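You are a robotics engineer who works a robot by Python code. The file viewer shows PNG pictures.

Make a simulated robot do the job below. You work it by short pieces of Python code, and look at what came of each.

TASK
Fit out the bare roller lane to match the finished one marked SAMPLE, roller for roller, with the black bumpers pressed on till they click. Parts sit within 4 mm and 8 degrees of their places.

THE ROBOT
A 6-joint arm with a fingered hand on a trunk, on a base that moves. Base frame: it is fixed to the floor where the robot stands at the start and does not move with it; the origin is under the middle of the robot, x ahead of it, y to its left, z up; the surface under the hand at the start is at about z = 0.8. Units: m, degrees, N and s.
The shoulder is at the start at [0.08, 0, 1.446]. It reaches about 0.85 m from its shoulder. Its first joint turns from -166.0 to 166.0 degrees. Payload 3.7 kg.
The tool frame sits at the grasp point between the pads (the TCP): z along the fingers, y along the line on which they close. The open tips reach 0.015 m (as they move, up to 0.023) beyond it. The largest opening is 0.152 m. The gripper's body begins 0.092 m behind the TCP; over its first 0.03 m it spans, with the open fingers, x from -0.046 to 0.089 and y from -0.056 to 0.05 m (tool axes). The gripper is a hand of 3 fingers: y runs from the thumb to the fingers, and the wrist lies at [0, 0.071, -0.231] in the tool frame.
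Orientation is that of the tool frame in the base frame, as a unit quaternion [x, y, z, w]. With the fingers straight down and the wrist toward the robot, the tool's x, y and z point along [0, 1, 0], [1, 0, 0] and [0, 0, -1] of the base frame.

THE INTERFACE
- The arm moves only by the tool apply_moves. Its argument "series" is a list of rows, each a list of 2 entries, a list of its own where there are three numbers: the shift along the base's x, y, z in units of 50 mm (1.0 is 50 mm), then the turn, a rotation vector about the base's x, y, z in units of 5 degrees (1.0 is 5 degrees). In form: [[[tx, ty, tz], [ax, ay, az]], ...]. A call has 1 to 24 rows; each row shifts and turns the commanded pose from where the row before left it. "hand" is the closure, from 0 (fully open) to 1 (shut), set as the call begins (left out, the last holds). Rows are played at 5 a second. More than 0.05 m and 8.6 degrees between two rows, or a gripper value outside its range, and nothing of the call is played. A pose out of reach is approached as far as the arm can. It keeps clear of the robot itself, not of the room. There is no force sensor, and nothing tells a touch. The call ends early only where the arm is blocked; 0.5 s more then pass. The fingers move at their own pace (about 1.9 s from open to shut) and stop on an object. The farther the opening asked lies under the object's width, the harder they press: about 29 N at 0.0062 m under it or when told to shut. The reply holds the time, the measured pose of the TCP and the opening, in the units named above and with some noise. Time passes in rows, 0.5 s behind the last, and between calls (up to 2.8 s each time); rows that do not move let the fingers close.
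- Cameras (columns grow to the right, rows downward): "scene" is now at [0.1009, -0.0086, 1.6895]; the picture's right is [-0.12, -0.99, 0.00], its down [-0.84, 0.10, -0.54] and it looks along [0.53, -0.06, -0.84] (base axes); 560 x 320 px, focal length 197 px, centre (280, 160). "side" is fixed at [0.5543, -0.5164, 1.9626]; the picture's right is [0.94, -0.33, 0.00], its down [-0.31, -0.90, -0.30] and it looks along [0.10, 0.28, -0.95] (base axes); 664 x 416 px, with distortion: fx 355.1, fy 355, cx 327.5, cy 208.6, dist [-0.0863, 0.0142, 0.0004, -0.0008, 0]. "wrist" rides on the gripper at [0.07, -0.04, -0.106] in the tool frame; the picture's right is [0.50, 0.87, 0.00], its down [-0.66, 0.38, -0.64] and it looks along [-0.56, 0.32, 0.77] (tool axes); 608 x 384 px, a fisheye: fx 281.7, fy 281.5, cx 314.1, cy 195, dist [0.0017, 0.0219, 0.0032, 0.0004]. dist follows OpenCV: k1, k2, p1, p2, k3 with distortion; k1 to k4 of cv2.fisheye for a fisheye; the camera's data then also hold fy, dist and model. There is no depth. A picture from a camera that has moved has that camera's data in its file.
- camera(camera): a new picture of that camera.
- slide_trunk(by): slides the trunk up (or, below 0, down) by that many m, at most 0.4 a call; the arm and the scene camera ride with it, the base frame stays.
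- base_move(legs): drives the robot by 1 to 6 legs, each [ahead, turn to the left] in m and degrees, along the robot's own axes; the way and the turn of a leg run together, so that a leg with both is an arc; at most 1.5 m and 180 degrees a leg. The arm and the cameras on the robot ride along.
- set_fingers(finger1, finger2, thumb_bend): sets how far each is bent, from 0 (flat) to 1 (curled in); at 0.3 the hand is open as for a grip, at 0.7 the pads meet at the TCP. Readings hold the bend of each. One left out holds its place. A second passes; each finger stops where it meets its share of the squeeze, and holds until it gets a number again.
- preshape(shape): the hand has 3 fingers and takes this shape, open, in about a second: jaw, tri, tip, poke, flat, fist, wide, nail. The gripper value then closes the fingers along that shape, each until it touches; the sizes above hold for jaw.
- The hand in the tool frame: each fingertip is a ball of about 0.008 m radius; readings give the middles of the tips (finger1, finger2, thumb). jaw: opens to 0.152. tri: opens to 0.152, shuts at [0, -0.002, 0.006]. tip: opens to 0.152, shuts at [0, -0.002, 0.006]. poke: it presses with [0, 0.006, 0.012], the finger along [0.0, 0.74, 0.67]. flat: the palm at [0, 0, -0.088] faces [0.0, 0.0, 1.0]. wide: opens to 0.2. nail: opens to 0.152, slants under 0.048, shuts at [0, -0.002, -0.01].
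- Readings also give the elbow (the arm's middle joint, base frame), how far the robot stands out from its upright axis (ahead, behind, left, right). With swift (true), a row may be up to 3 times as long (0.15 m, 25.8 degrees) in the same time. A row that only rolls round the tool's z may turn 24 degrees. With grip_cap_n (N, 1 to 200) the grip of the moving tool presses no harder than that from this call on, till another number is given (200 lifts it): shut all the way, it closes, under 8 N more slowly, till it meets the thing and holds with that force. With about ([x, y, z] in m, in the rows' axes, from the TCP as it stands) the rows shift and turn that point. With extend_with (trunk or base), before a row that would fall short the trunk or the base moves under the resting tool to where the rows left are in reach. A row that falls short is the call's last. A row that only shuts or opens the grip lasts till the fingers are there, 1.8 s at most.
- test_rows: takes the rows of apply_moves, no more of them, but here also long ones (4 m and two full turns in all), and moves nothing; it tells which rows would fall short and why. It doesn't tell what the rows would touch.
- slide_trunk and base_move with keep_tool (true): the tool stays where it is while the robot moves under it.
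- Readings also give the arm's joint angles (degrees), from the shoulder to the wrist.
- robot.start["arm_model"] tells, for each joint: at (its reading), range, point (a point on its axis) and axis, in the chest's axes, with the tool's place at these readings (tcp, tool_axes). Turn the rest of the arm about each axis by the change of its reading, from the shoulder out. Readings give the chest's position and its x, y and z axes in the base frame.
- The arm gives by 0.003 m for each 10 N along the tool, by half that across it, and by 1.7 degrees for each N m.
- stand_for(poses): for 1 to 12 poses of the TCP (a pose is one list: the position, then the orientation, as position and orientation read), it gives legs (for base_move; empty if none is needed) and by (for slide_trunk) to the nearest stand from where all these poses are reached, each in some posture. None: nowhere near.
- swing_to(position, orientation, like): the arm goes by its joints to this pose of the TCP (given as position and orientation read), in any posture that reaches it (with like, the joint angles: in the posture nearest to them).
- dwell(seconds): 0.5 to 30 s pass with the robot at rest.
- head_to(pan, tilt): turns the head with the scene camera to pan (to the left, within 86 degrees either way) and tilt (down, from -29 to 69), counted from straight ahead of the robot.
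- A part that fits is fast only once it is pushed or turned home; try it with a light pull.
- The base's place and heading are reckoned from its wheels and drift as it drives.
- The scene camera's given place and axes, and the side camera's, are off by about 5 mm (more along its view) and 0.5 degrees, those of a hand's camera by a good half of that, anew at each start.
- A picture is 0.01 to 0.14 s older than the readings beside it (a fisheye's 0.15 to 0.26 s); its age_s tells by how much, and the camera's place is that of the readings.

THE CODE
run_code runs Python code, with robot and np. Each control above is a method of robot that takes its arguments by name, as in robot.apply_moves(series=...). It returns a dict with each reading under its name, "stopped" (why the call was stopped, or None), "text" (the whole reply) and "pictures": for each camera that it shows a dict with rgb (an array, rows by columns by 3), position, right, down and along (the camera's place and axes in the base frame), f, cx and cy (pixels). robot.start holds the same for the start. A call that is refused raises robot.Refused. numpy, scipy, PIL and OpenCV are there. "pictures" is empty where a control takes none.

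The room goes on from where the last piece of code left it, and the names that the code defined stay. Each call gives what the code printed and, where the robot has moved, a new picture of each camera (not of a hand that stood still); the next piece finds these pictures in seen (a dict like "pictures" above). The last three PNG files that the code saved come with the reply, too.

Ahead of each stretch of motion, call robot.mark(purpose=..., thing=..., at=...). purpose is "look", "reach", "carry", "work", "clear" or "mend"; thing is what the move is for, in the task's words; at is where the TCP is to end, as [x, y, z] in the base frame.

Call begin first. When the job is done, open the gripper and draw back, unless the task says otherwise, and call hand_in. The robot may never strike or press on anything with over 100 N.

Request:
begin()

```text
The code runs in /workdir/runs/start0.
time: 0.0
position: [0.5343, -0.0651, 0.9226]
orientation: [0.708, 0.707, 0.0, -0.001]
opening: 0.1519
shape: jaw
bend: [0.3, 0.3, 0.3]
fingertips: [[0.0734, 0.0419, 0.0054], [-0.0733, 0.0423, 0.0065], [0.0004, -0.0836, 0.0057]]
joint angles: [7.0, 49.9, 0.0, 25.5, -5.0, -115.2, -7.5]
elbow: [0.3632, -0.0363, 1.2517]
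trunk travel left (down, up): [-0.806, 0.034]
robot x, y, heading: [-0.0002, 0.0018, -0.0]
stands out: [0.658, 0.268, 0.304, 0.304]
chest position: [0.0007, 0.0007, 1.4465]
chest axes: [[1.0, 0.0, 0.0], [0.0, 1.0, 0.0], [0.0, 0.0, 1.0]]
head pan, tilt: [-6.8, 57.5]
at 0 s; pictures: scene, wrist, side
```

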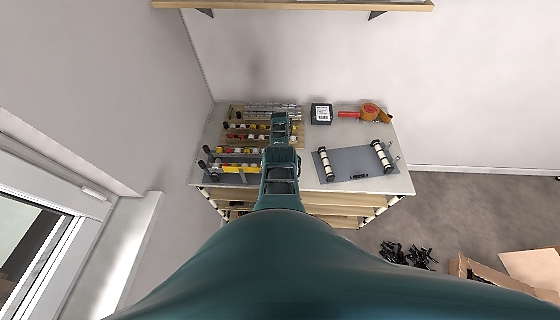

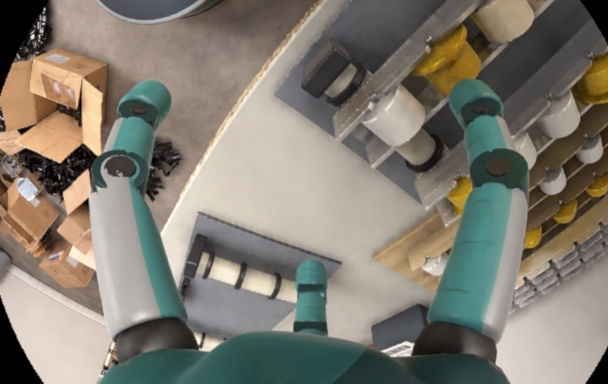

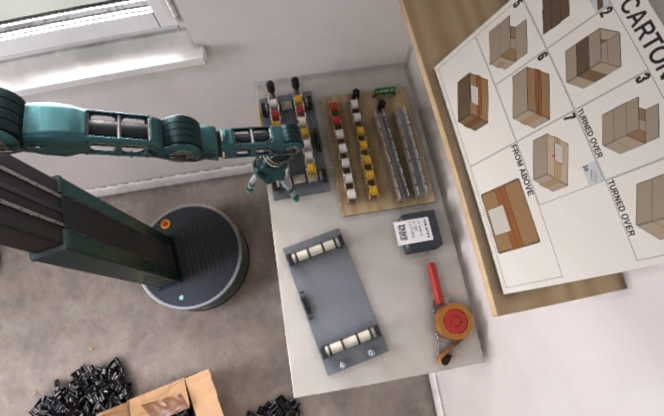

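```python
from PIL import Image
import cv2, json
print(robot.start.keys())
for k,v in robot.start['pictures'].items():
    print(k,{a:(b if a!='rgb' else b.shape) for a,b in v.items()})
print(robot.start['arm_model'])
def crop(p,x0,y0,x1,y1,s,name):
    im=Image.fromarray(p['rgb'] if isinstance(p,dict) else p).crop((x0,y0,x1,y1)).resize((int((x1-x0)*s),int((y1-y0)*s)),Image.LANCZOS); im.save(name)
P=robot.start['pictures']
crop(P['side'],240,60,450,230,6,'a.png')
crop(P['scene'],185,85,420,205,6,'b.png')
crop(P['wrist'],0,0,608,384,2.2,'c.png')
```

```text
dict_keys(['stopped', 'text', 'time', 'position', 'orientation', 'opening', 'shape', 'bend', 'fingertips', 'joint angles', 'elbow', 'trunk travel left (down, up)', 'robot x, y, heading', 'stands out', 'chest position', 'chest axes', 'head pan, tilt', 'pictures', 'arm_model'])
scene {'position': array([ 0.1009, -0.0086,  1.6895]), 'right': array([-0.1192, -0.9929,  0.    ]), 'down': array([-0.8371,  0.1005, -0.5377]), 'along': array([ 0.5339, -0.0641, -0.8431]), 'f': 197.1, 'cx': 280.0, 'cy': 160.0, 'age_s': 0.047, 'rgb': (320, 560, 3)}
wrist {'position': array([0.4944, 0.0049, 1.0288]), 'right': array([8.652e-01, 5.014e-01, 8.000e-04]), 'down': array([ 0.3829, -0.6617,  0.6447]), 'along': array([ 0.3238, -0.5575, -0.7644]), 'f': 281.7, 'cx': 314.1, 'cy': 195.0, 'fy': 281.5, 'dist': array([0.0017, 0.0219, 0.0032, 0.0004]), 'model': 'fisheye', 'age_s': 0.183, 'rgb': (384, 608, 3)}
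side {'position': array([ 0.5543, -0.5164,  1.9626]), 'right': array([ 0.945 , -0.3272,  0.    ]), 'down': array([-0.3124, -0.9022, -0.2975]), 'along': array([ 0.0973,  0.2811, -0.9547]), 'f': 355.1, 'cx': 327.5, 'cy': 208.6, 'fy': 355.0, 'dist': array([-0.0863,  0.0142,  0.0004, -0.0008,  0.    ]), 'model': 'radial', 'age_s': 0.063, 'rgb': (416, 664, 3)}
{'at': [7.03, 49.92, 0.0, 25.54, -4.99, -115.17, -7.53], 'range': [[-164.0, 164.0], [-66.0, 124.0], [0.0, 0.0], [2.0, 147.0], [-164.0, 164.0], [-115.0, 55.0], [-172.0, 172.0]], 'point': [[0.0799, 0.0, 0.0983], [0.0799, 0.0, 0.0001], [0.1577, -0.0096, -0.0659], [0.3615, -0.0347, -0.1929], [0.4332, -0.0436, -0.2478], [0.6042, -0.0647, -0.2925], [0.5592, -0.0647, -0.3461]], 'axis': [[0.0, 0.0, -1.0], [-0.1225, -0.9925, 0.0], [0.0, 0.0, 0.0], [-0.1225, -0.9925, 0.0], [0.9607, -0.1185, -0.251], [-0.1003, -0.9914, 0.0842], [-0.6428, 0.0, -0.766]], 'slides': [False, False, False, False, False, False, False], 'tcp': [0.5335, -0.0647, -0.5231], 'tool_axes': [[0.0, 1.0, 0.0], [1.0, 0.0, 0.0], [0.0, 0.0, -1.0]]}
at 0 s; pictures: a.png, b.png, c.png
```

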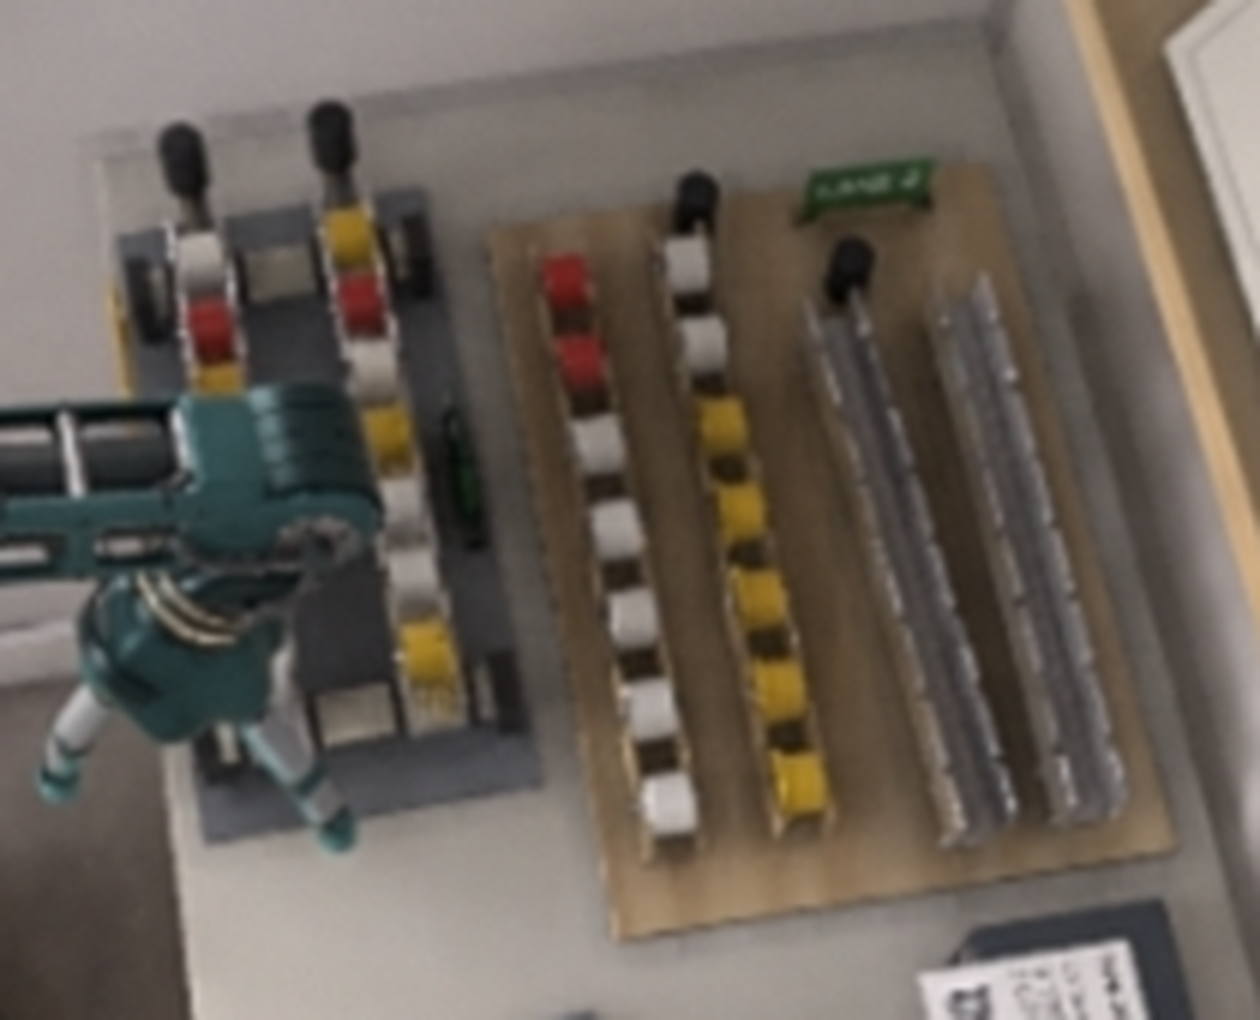

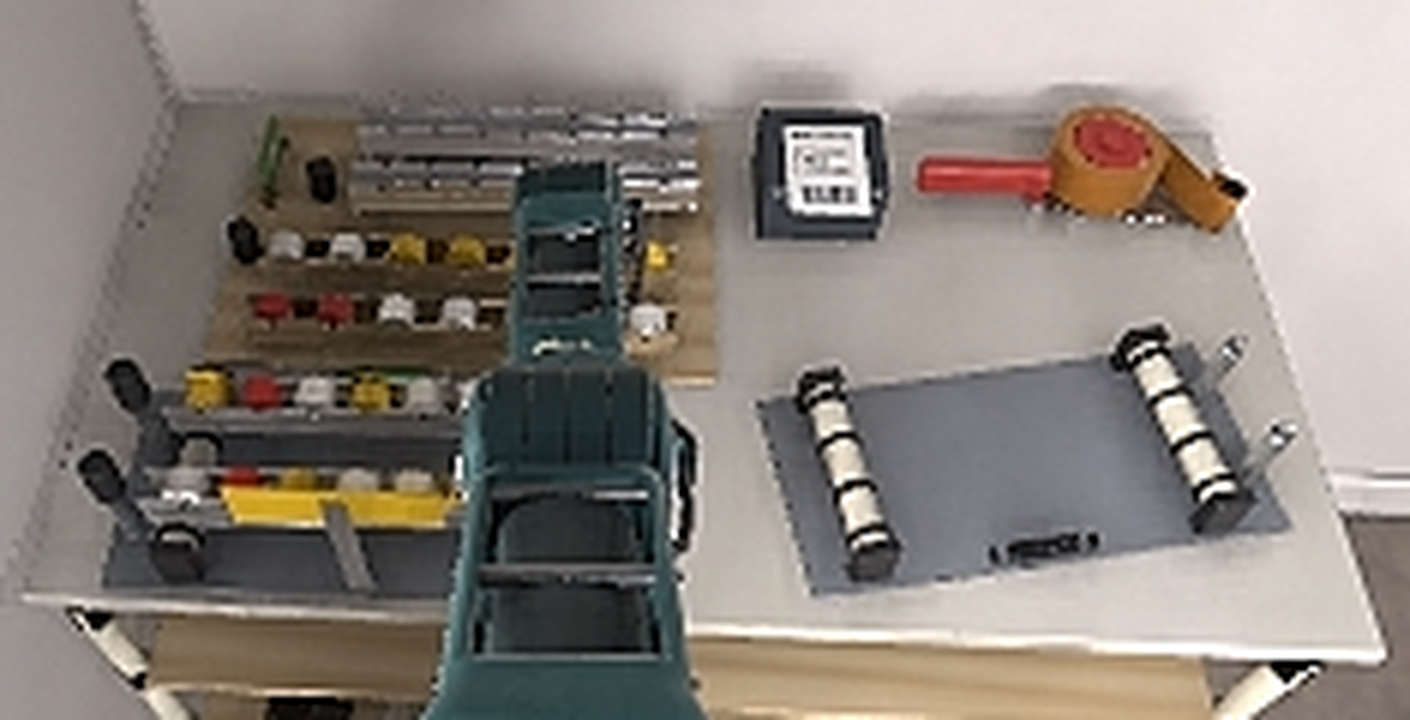

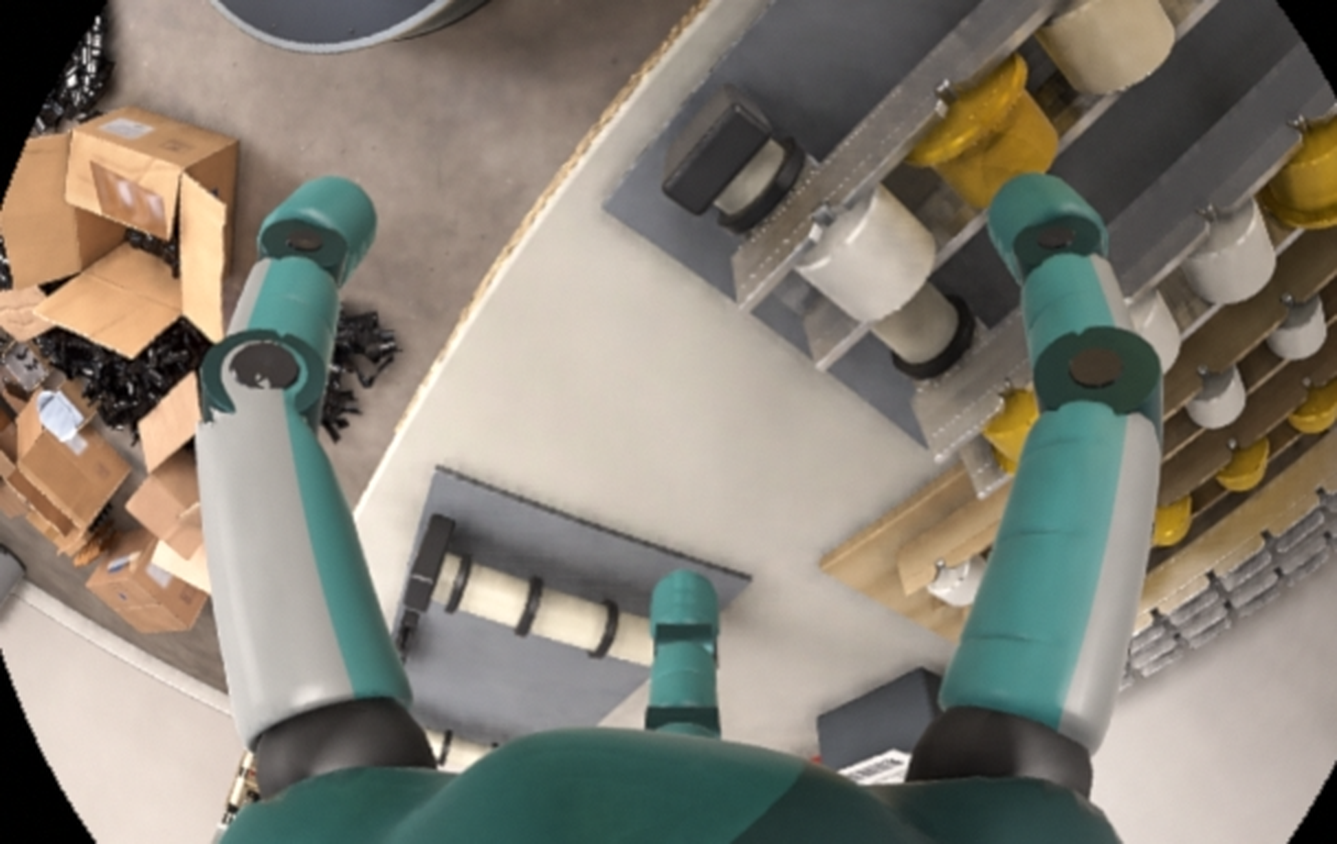

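```python
from scipy.spatial.transform import Rotation as Rot
from scipy.optimize import least_squares
from PIL import ImageDraw
def grab(cam,n=1):
    ps=[robot.camera(camera=cam)['pictures'][cam] for i in range(n)]
    p=dict(ps[-1]); p['rgb']=np.clip(np.mean([q['rgb'].astype(float) for q in ps],0)+.5,0,255).astype(np.uint8)
    for k in ('position','right','down','along'): p[k]=np.mean([q[k] for q in ps],0)
    return p
def camR(p):
    M=np.array([p['right'],p['down'],p['along']],float); u,s,vt=np.linalg.svd(M); return u@vt
def proj(p,X):
    X=np.asarray(X,float); c=(X-p['position'])@camR(p).T
    x=c[...,0];y=c[...,1];z=c[...,2]; m=p.get('model'); fy=p.get('fy',p['f'])
    if m=='fisheye':
        r=np.hypot(x,y)+1e-12; th=np.arctan2(r,z); k=p['dist']; td=th*(1+k[0]*th**2+k[1]*th**4+k[2]*th**6+k[3]*th**8)
        a=x/r*td;b=y/r*td
    elif m=='radial':
        a=x/z;b=y/z;k=p['dist'];r2=a*a+b*b;g=1+k[0]*r2+k[1]*r2*r2+k[4]*r2**3
        a,b=a*g+2*k[2]*a*b+k[3]*(r2+2*a*a), b*g+k[2]*(r2+2*b*b)+2*k[3]*a*b
    else: a=x/z;b=y/z
    return np.stack([p['f']*a+p['cx'],fy*b+p['cy']],-1)
def ray(p,u,v):
    m=p.get('model'); K=np.array([[p['f'],0,p['cx']],[0,p.get('fy',p['f']),p['cy']],[0,0,1]],float)
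    a=(u-p['cx'])/p['f'];b=(v-p['cy'])/p.get('fy',p['f'])
    if m=='fisheye':
        td=np.hypot(a,b)+1e-12;k=p['dist'];th=td
        for i in range(30): th=td/(1+k[0]*th**2+k[1]*th**4+k[2]*th**6+k[3]*th**8)
        d=np.array([np.sin(th)*a/td,np.sin(th)*b/td,np.cos(th)])
    elif m=='radial':
        q=cv2.undistortPoints(np.array([[[u,v]]],float),K,np.array(p['dist'],float))[0,0]; d=np.array([q[0],q[1],1])
    else: d=np.array([a,b,1])
    d=camR(p).T@d; return d/np.linalg.norm(d)
def hit(p,u,v,z):
    d=ray(p,u,v); return p['position']+d*(z-p['position'][2])/d[2]
def tri(obs):
    A=np.zeros((3,3));b=np.zeros(3)
    for p,u,v in obs:
        d=ray(p,u,v);M=np.eye(3)-np.outer(d,d);A+=M;b+=M@p['position']
    X=np.linalg.solve(A,b); return X,[np.round(proj(p,X)-[u,v],1) for p,u,v in obs]
def ortho(p,x0,x1,y0,y1,z,ppm,name=None,step=0.02):
    # up = +x, left = +y
    H=int((x1-x0)*ppm);W=int((y1-y0)*ppm)
    xs=x1-np.arange(H)/ppm; ys=y1-np.arange(W)/ppm
    X=np.stack([np.repeat(xs[:,None],W,1),np.repeat(ys[None],H,0),np.full((H,W),z)],-1)
    uv=proj(p,X).astype(np.float32)
    im=Image.fromarray(cv2.remap(p['rgb'],uv[...,0],uv[...,1],cv2.INTER_CUBIC)); d=ImageDraw.Draw(im)
    for x in np.arange(np.ceil(x0/step)*step,x1,step): r=(x1-x)*ppm; d.line([0,r,10,r],fill='cyan'); d.text((12,r-5),'%.2f'%x,fill='cyan')
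    for y in np.arange(np.ceil(y0/step)*step,y1,step): c=(y1-y)*ppm; d.line([c,0,c,10],fill='cyan'); d.text((c-12,12),'%.2f'%y,fill='cyan')
    if name: im.save(name)
    return im
S0=grab('side',8);C0=grab('scene',8);W0=grab('wrist',6)
ortho(S0,0.40,1.0,-0.7,0.3,0.8,1500,'a.png',0.05)
ortho(C0,0.40,1.0,-0.7,0.3,0.8,1500,'b.png',0.05)
ortho(W0,0.40,1.0,-0.7,0.3,0.8,1500,'c.png',0.05)
```

```text
at 0 s; pictures: a.png, b.png, c.png
```

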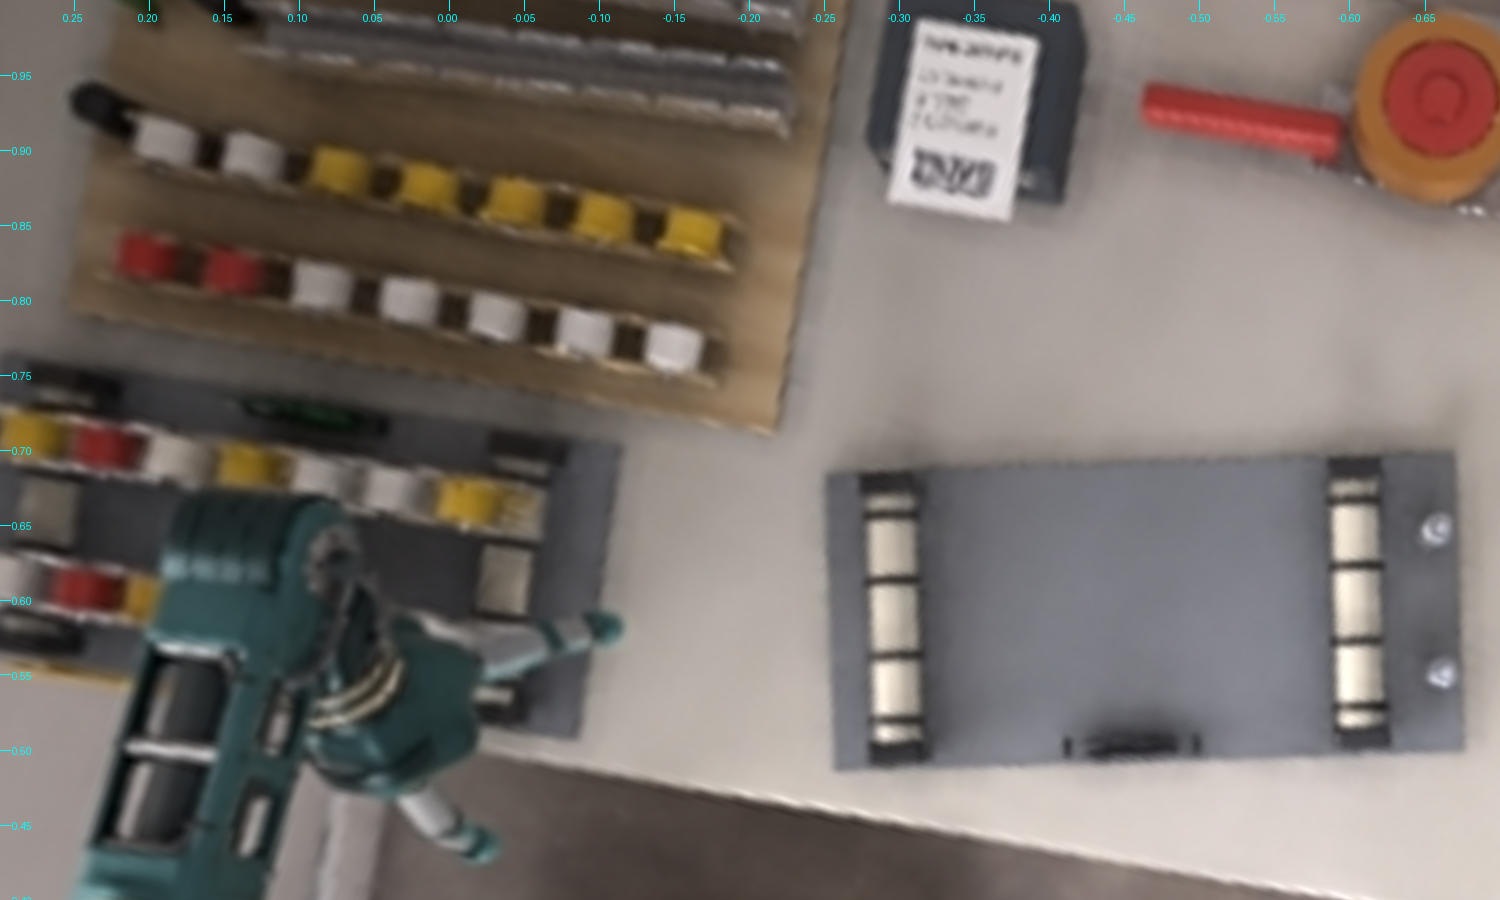

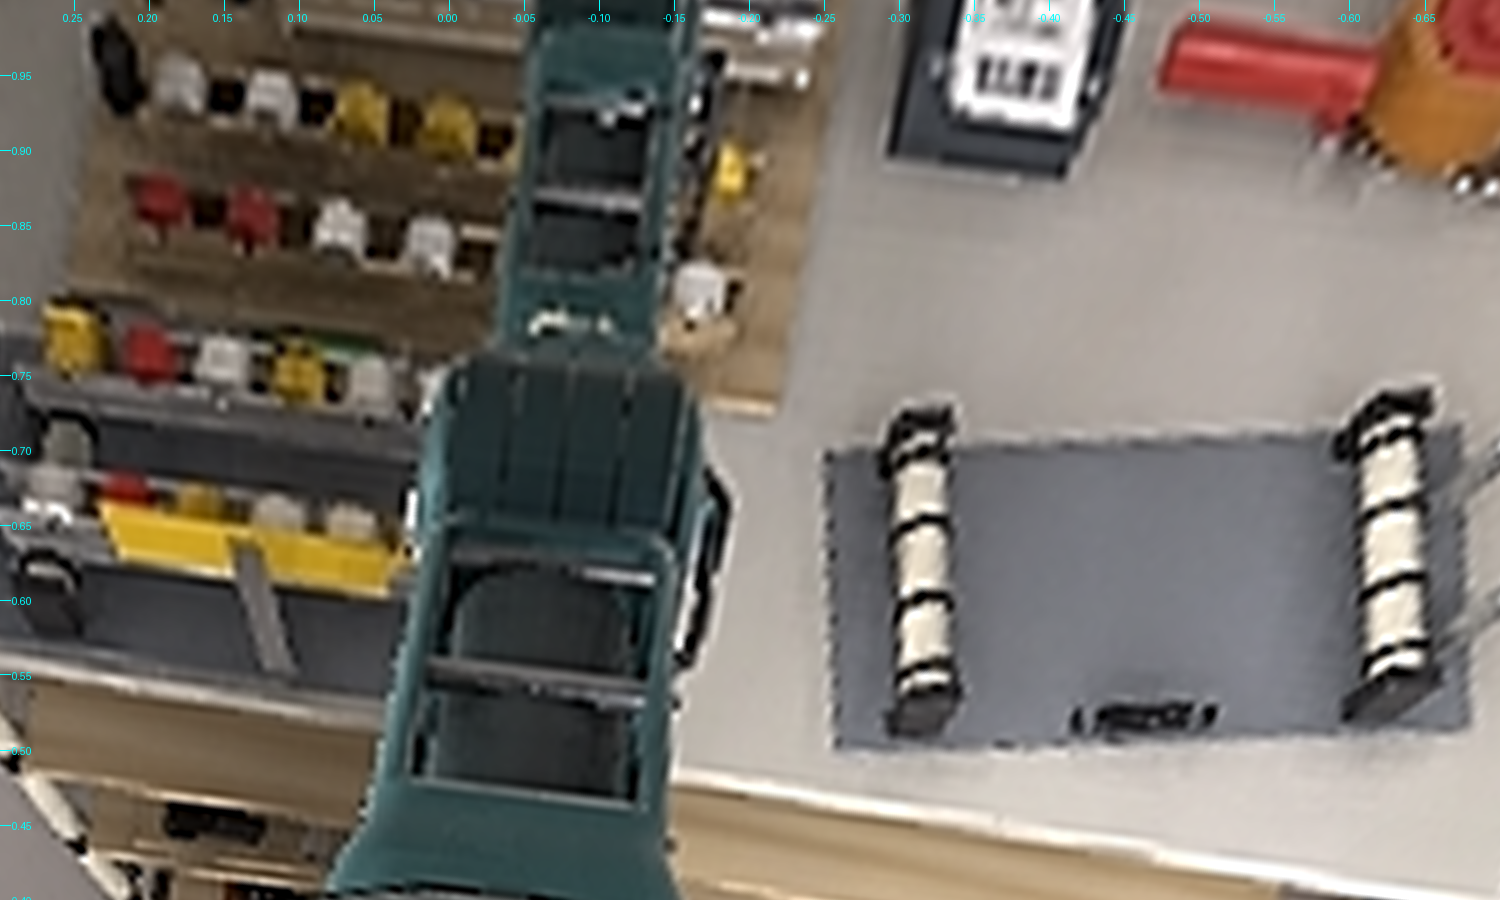

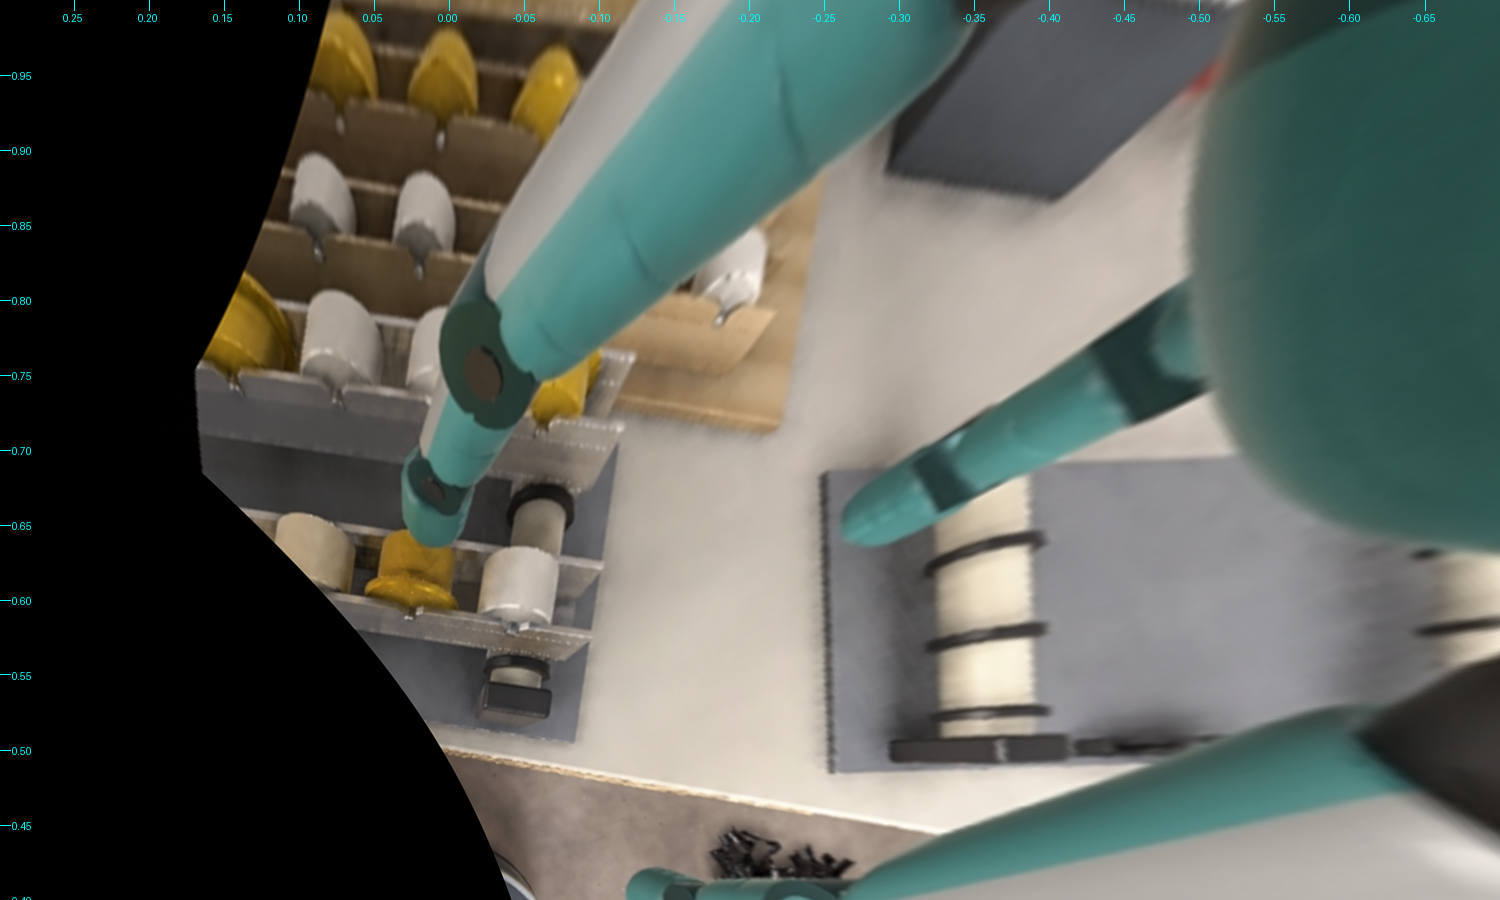

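```python
ortho(S0,0.48,1.16,-0.3,0.45,0.83,1900,'a.png',0.05)
crop(W0,270,0,608,330,4,'b.png')
crop(S0,270,215,410,385,7,'c.png')
```

```text
at 0 s; pictures: a.png, b.png, c.png
```

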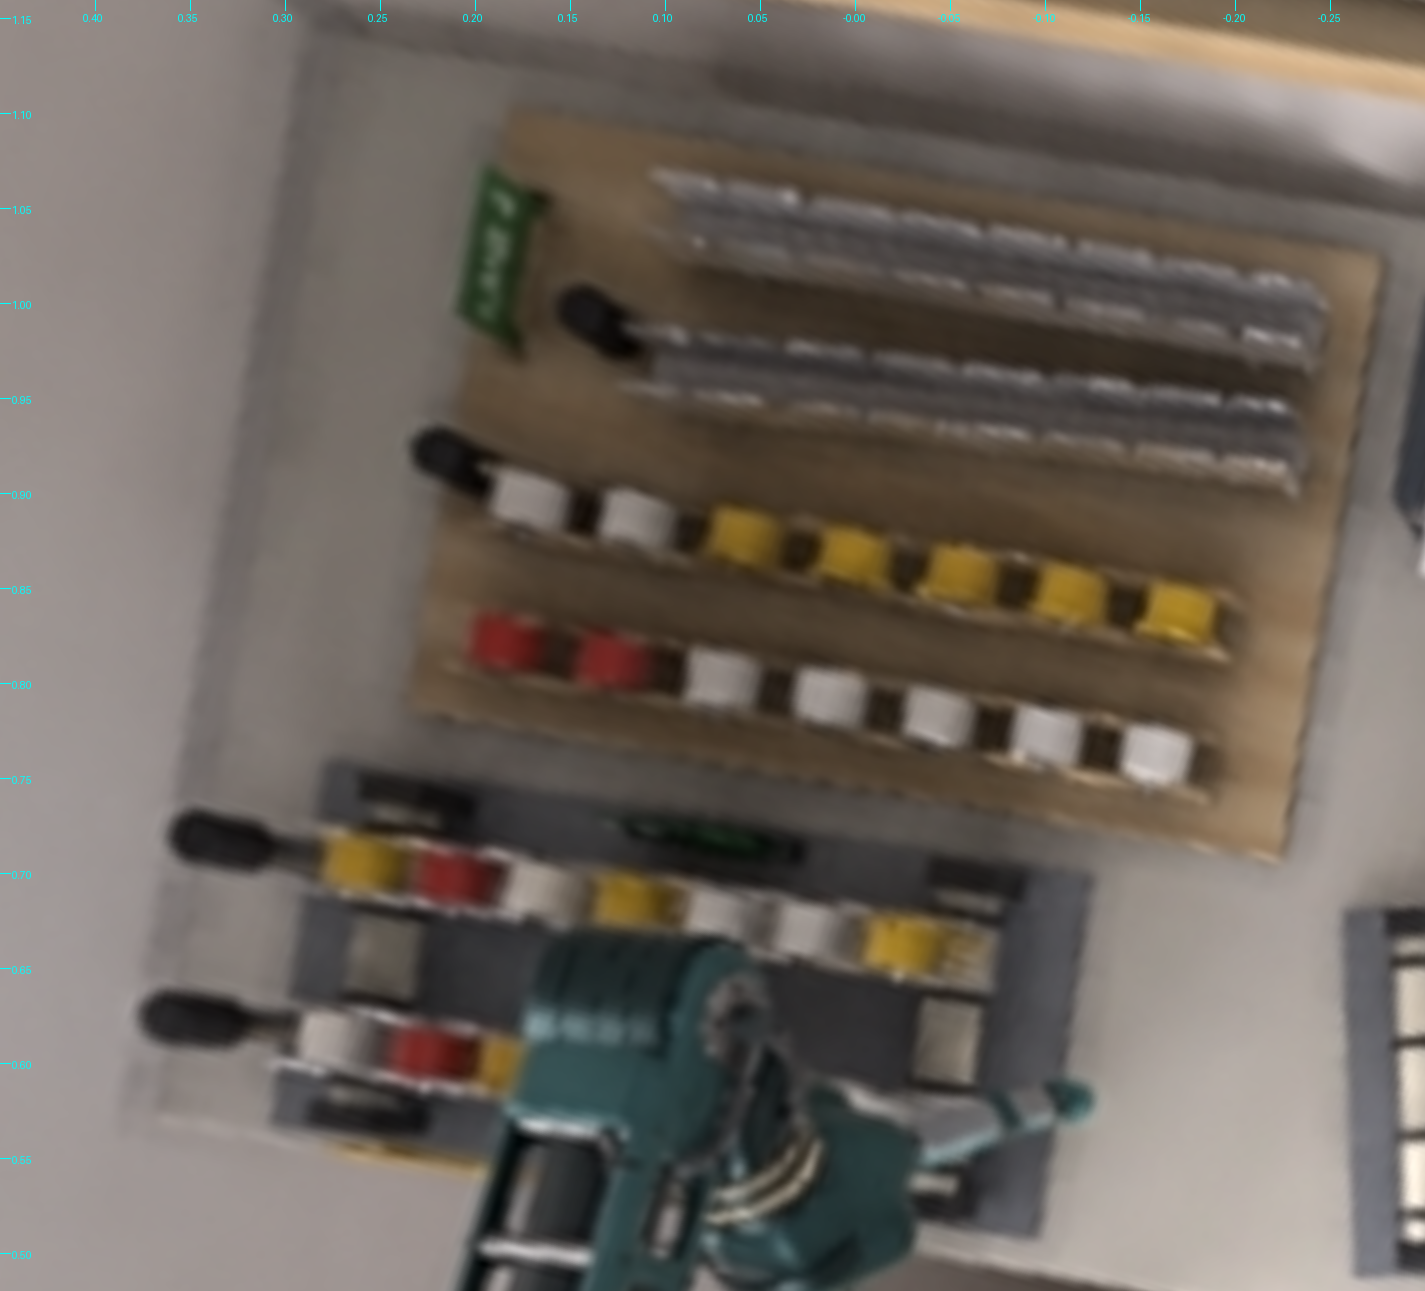

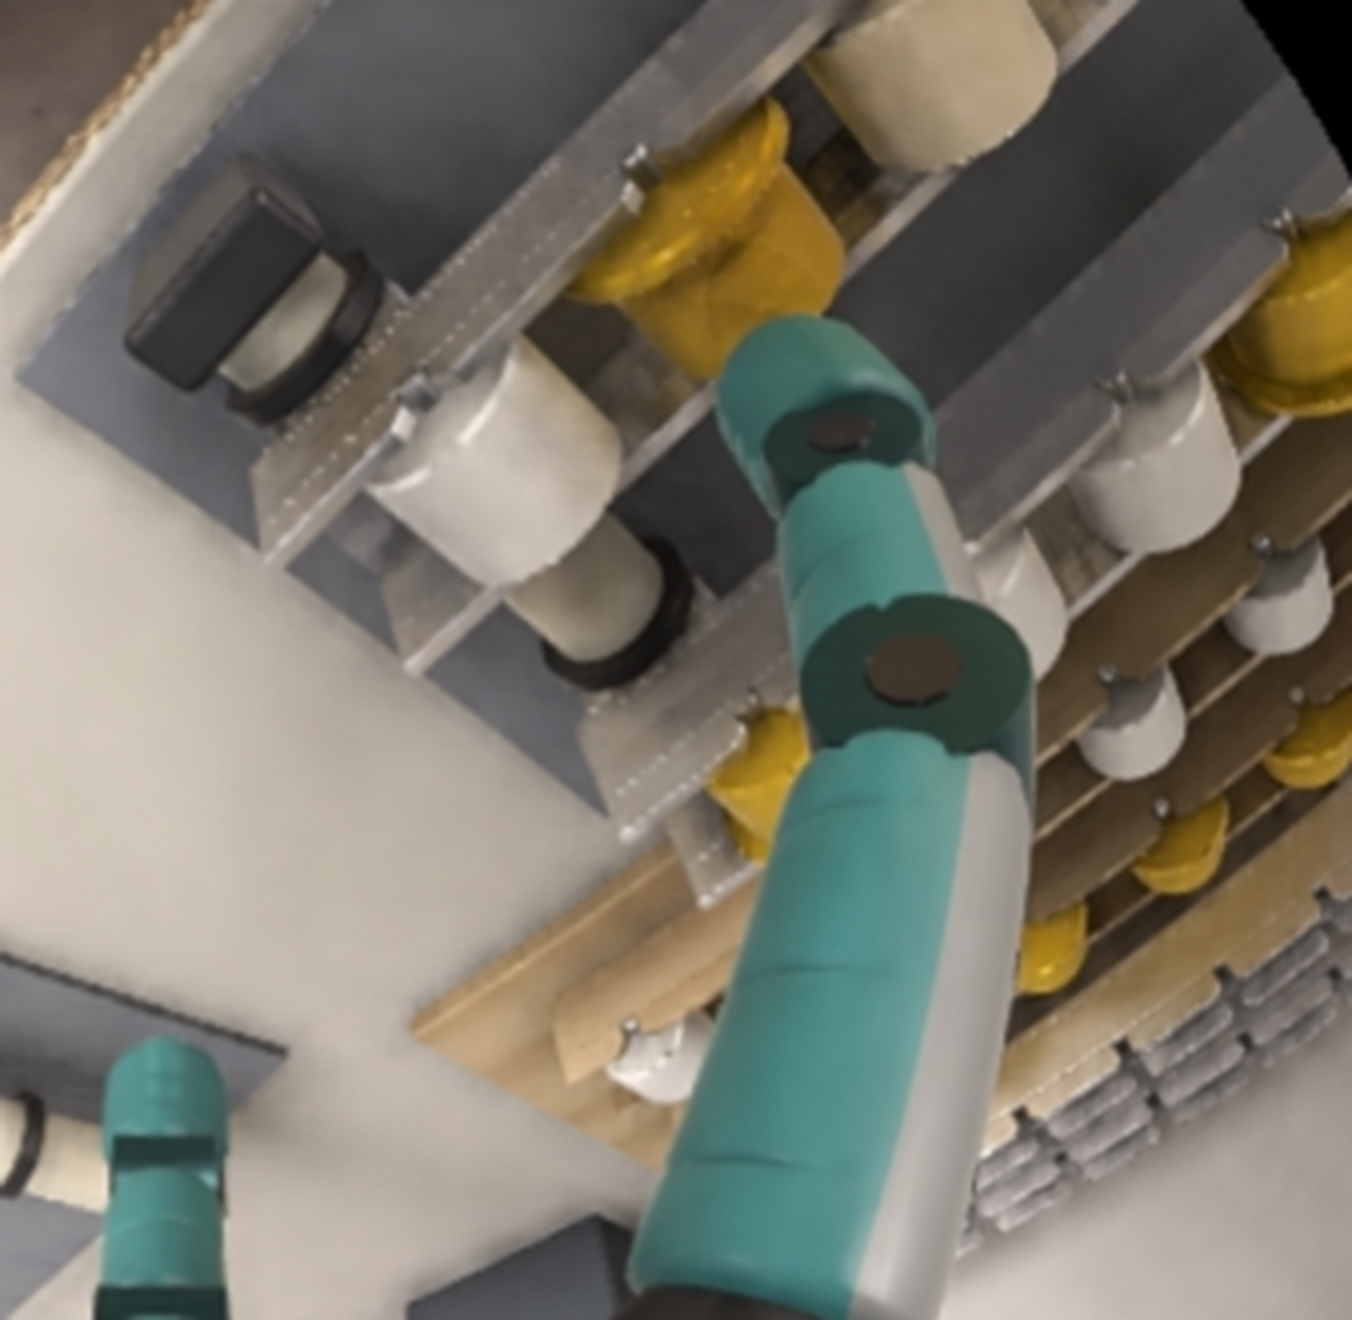

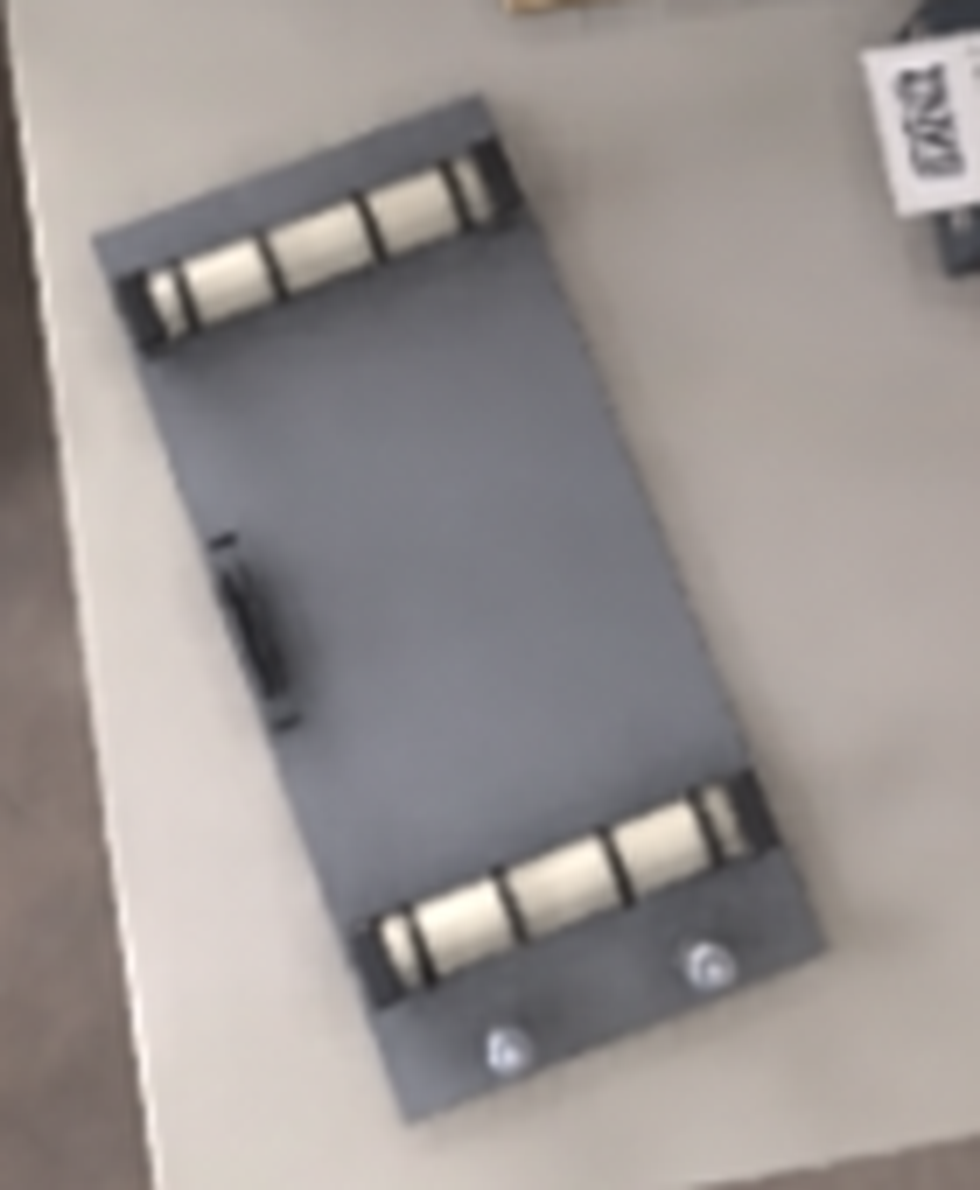

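```python
AM=robot.start['arm_model']
q0=np.array(AM['at']);PT=np.array(AM['point']);AX=np.array(AM['axis']);RG=np.array(AM['range'])
TCP0=np.array(AM['tcp']);R0=np.array(AM['tool_axes']).T
JI=[0,1,3,4,5,6]
def fk(q,pts=False):
    R=np.eye(3);t=np.zeros(3);L=[]
    for i in JI:
        L.append(R@PT[i]+t)
        a=AX[i]/np.linalg.norm(AX[i]);Ri=Rot.from_rotvec(a*np.radians(q[i]-q0[i])).as_matrix()
        t=R@(PT[i]-Ri@PT[i])+t;R=R@Ri
    return (R@TCP0+t,R@R0,L) if pts else (R@TCP0+t,R@R0)
print(fk(np.array([0,0,0,0,0,0,0.]),True))
crop(C0,170,140,440,280,5,'a.png')
crop(S0,120,170,330,330,6,'b.png')
crop(C0,130,0,450,130,4,'c.png')
for n,o in dict(plateNL=[(S0,270+93/7-.5,215+238/7-.5),(W0,437/2.2-.5,467/2.2-.5),(C0,185+812/6-.5,85+596/6-.5)],
   plateFL=[(S0,270+481/7-.5,215+94/7-.5),(W0,751/2.2-.5,577/2.2-.5),(C0,185+757/6-.5,85+402/6-.5)],
   trayNR=[(S0,240+617/6-.5,60+940/6-.5),(W0,270+412/4-.5,1028/4-.5),(C0,185+716/6-.5,85+380/6-.5)],
   sampNR=[(S0,240+206/6-.5,60+842/6-.5),(W0,270+17/4-.5,375/4-.5)],
   shelfR=[(S0,497,316),(C0,433,11)]).items():
    print(n,tri(o[:2]),tri(o))
```

```text
(array([ 1.73985867e-01,  1.42907733e-05, -8.25063240e-01]), array([[ 1.80514147e-04,  7.65969830e-01,  6.42876494e-01],
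       [ 9.99999980e-01, -1.94426610e-04, -4.91373173e-05],
       [ 8.73545948e-05,  6.42876490e-01, -7.65969850e-01]]), [array([0.0799, 0.    , 0.0983]), array([7.99e-02, 0.00e+00, 1.00e-04]), array([ 1.14908143e-01,  5.24687012e-05, -3.41259162e-01]), array([ 7.99052871e-02,  6.24923393e-06, -4.24978382e-01]), array([ 7.98924773e-02,  1.39621976e-05, -6.02979224e-01]), array([ 7.98821519e-02,  1.79913146e-05, -6.72964650e-01])])
plateNL (array([ 0.48594168, -0.25615319,  0.7977415 ]), [array([-0.3,  0.1]), array([0.8, 0.3])]) (array([ 0.49001033, -0.25439622,  0.80440947]), [array([ 0.5, -1.2]), array([2.7, 4.5]), array([0.3, 1.7])])
plateFL (array([ 0.68493377, -0.24983599,  0.79735139]), [array([ 0., -0.]), array([-0., -0.])]) (array([ 0.68773627, -0.24935966,  0.80217576]), [array([ 0.8, -0.8]), array([2.1, 3.2]), array([0.3, 1.5])])
trayNR (array([ 0.71234504, -0.21587111,  0.80105122]), [array([ 0.2, -0.2]), array([-0.7, -0.1])]) (array([ 0.71493852, -0.21580016,  0.80540997]), [array([ 0.9, -0.8]), array([1.3, 3. ]), array([0.2, 1.4])])
sampNR (array([ 0.50643774, -0.08237212,  0.79733382]), [array([-0.3,  0.1]), array([1.2, 0.4])]) (array([ 0.50643774, -0.08237212,  0.79733382]), [array([-0.3,  0.1]), array([1.2, 0.4])])
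shelfR (array([ 0.80134463, -0.60203958,  1.4049617 ]), [array([-0.1,  0.2]), array([-0.1, -0.1])]) (array([ 0.80134463, -0.60203958,  1.4049617 ]), [array([-0.1,  0.2]), array([-0.1, -0.1])])
at 0 s; pictures: a.png, b.png, c.png
```

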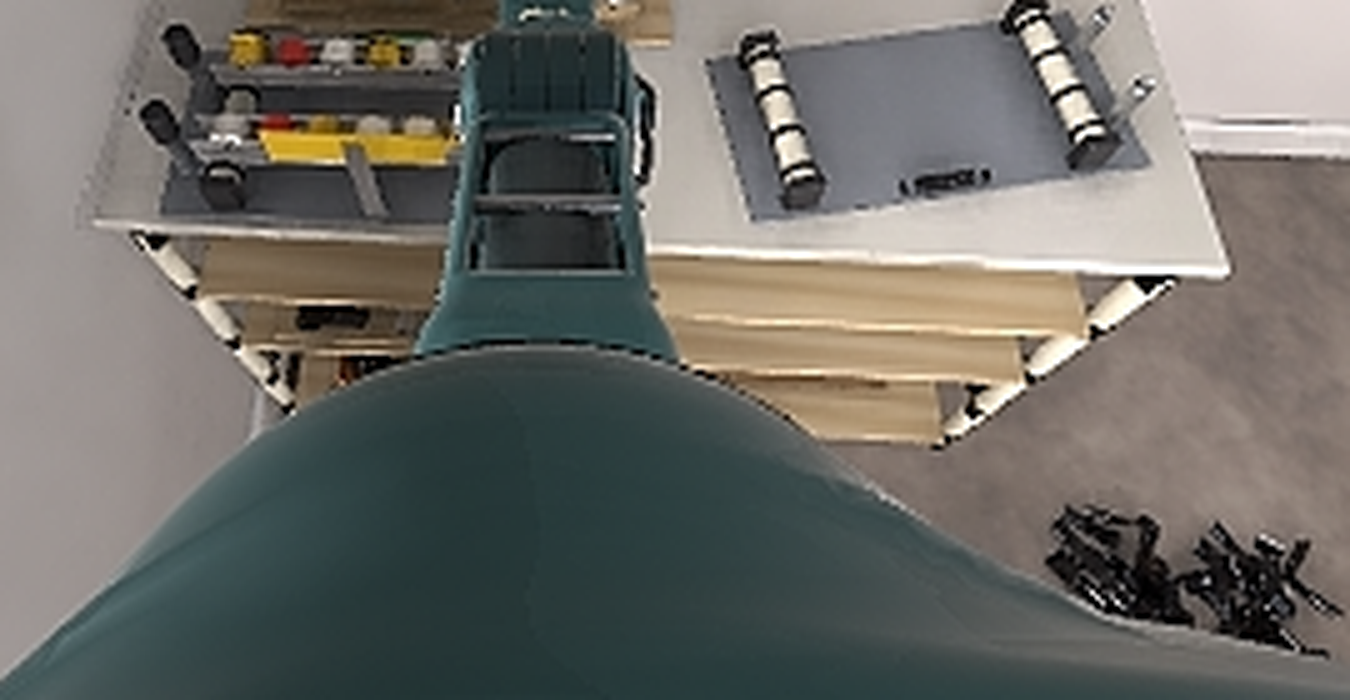

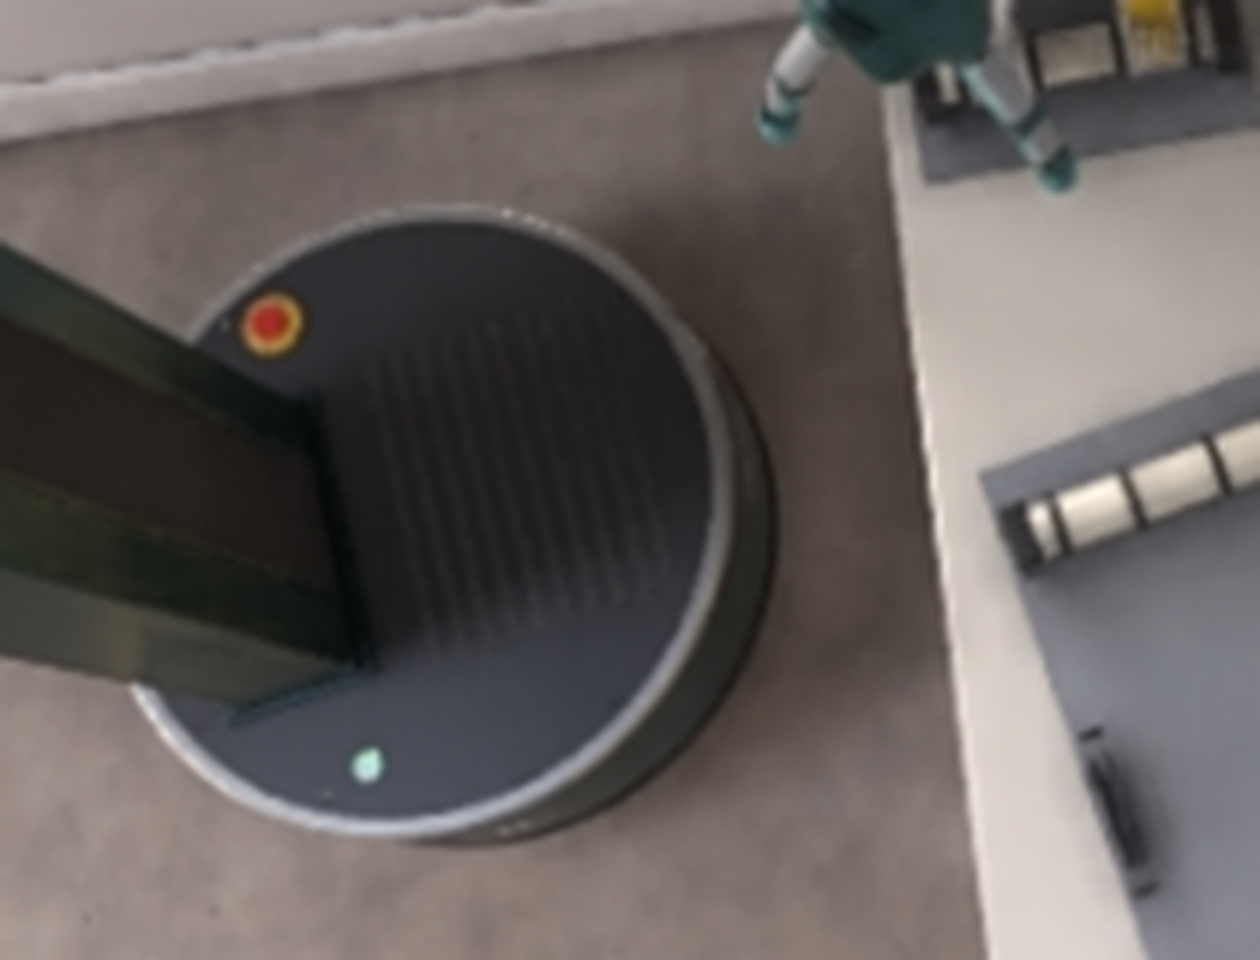

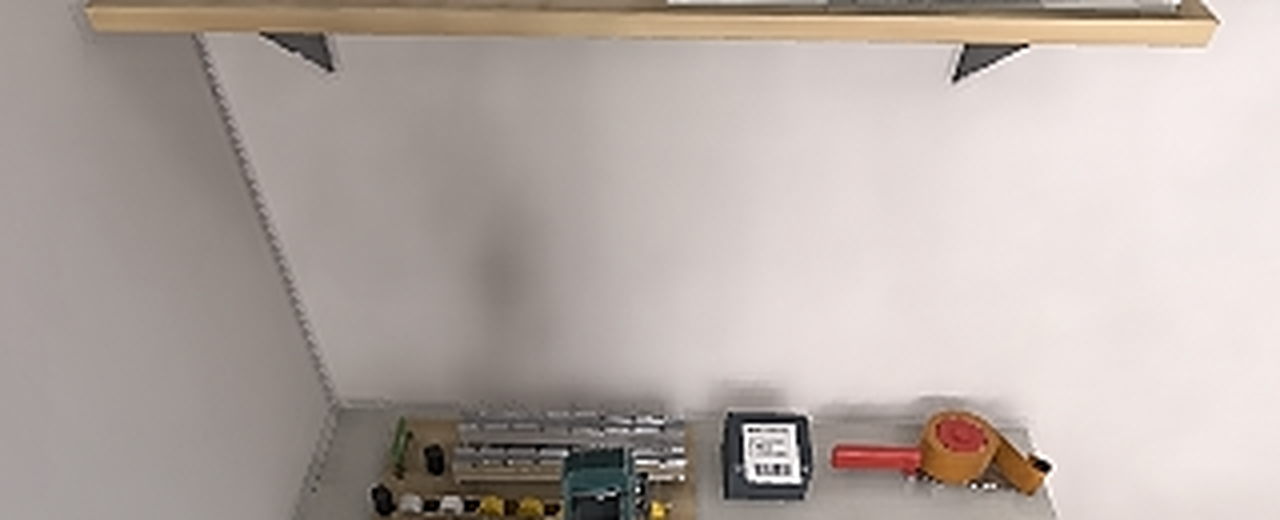

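```python
def sc(a,b): return (170+a/5-.5,140+b/5-.5)
e=[hit(S0,120+885/6,170+90/6,0.795),hit(S0,120+988/6,170+955/6,0.795),hit(S0,295,398,0.795),hit(S0,256,84,0.795)]
print(np.round(e,3)); TH=np.arctan2(*(e[3]-e[2])[:2]); print(np.degrees(TH))
TA=-TH
U=np.array([np.cos(TA),np.sin(TA),0]);V=np.array([-np.sin(TA),np.cos(TA),0])
def uv(X): return np.round([X@U,X@V,X[2]],3)
print([uv(x) for x in e])
print('scene edge',uv(hit(C0,*sc(1228,272),0.795)),uv(hit(C0,*sc(95,220),0.795)))
print('leg top',uv(hit(C0,*sc(1160,290),0.76)))
for nm,pt in dict(s1=(1085,337),s2=(1022,385),s3=(940,442),foot=(938,447)).items():
    print(nm,[uv(hit(C0,*sc(*pt),z)) for z in (0.0,0.1,0.15,0.2,0.3,0.4,0.5,0.6)])
print('base rim',[uv(hit(S0,120+a/6,170+b/6,z)) for a,b,z in [(778,520,0.03),(730,480,0.3),(450,205,0.3),(390,838,0.3)]])
print('back corner',uv(hit(S0,240+990/6,60+25/6,0.795)),uv(hit(S0,482,362,0.795)))
print('shelf',uv(np.array([0.8013,-0.602,1.405])))
def Rtool(psi,tilt=0,taz=0):
    # psi: azimuth of tool y; the wrist is leaned by tilt towards azimuth taz
    a=np.radians(psi);R=np.array([[-np.sin(a),np.cos(a),0],[np.cos(a),np.sin(a),0],[0,0,-1]]).T
    b=np.radians(taz);return Rot.from_rotvec(np.radians(tilt)*np.array([-np.sin(b),np.cos(b),0])).as_matrix()@R
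for ps,ti in [(171.3,0),(171.3,12)]:
    print(robot.stand_for(poses=[[1.02,-0.07,0.83]+list(Rot.from_matrix(Rtool(ps,ti,171.3)).as_quat())]))
```

```text
[[ 0.502 -0.021  0.795]
 [ 0.416 -0.504  0.795]
 [ 0.385 -0.706  0.795]
 [ 0.576  0.404  0.795]]
9.751315817751172
[array([0.498, 0.064, 0.795]), array([ 0.496, -0.426,  0.795]), array([ 0.499, -0.631,  0.795]), array([0.499, 0.496, 0.795])]
scene edge [ 0.509 -0.627  0.795] [0.508 0.488 0.795]
leg top [ 0.502 -0.578  0.76 ]
s1 [array([ 0.734, -0.901,  0.   ]), array([ 0.697, -0.847,  0.1  ]), array([ 0.678, -0.82 ,  0.15 ]), array([ 0.659, -0.793,  0.2  ]), array([ 0.622, -0.739,  0.3  ]), array([ 0.584, -0.685,  0.4  ]), array([ 0.547, -0.631,  0.5  ]), array([ 0.509, -0.578,  0.6  ])]
s2 [array([ 0.643, -0.772, -0.   ]), array([ 0.611, -0.726,  0.1  ]), array([ 0.595, -0.703,  0.15 ]), array([ 0.579, -0.68 ,  0.2  ]), array([ 0.546, -0.633,  0.3  ]), array([ 0.514, -0.587,  0.4  ]), array([ 0.482, -0.541,  0.5  ]), array([ 0.45 , -0.495,  0.6  ])]
s3 [array([ 0.539, -0.616,  0.   ]), array([ 0.513, -0.579,  0.1  ]), array([ 0.5  , -0.561,  0.15 ]), array([ 0.487, -0.542,  0.2  ]), array([ 0.462, -0.505,  0.3  ]), array([ 0.436, -0.468,  0.4  ]), array([ 0.41 , -0.431,  0.5  ]), array([ 0.384, -0.394,  0.6  ])]
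foot [array([ 0.531, -0.611,  0.   ]), array([ 0.506, -0.575,  0.1  ]), array([ 0.493, -0.556,  0.15 ]), array([ 0.48 , -0.538,  0.2  ]), array([ 0.455, -0.501,  0.3  ]), array([ 0.429, -0.465,  0.4  ]), array([ 0.404, -0.428,  0.5  ]), array([ 0.378, -0.391,  0.6  ])]
base rim [array([ 0.264, -0.025,  0.03 ]), array([ 0.281, -0.041,  0.3  ]), array([0.071, 0.226, 0.3  ]), array([-0.006, -0.277,  0.3  ])]
back corner [1.101 0.495 0.795] [ 1.088 -0.63   0.795]
shelf [ 0.892 -0.458  1.405]
{'stopped': None, 'text': 'legs: None\nby: None', 'legs': None, 'by': None, 'pictures': {}}
{'stopped': None, 'text': 'legs: None\nby: None', 'legs': None, 'by': None, 'pictures': {}}
at 0 s; pictures: scene, wrist, side
```

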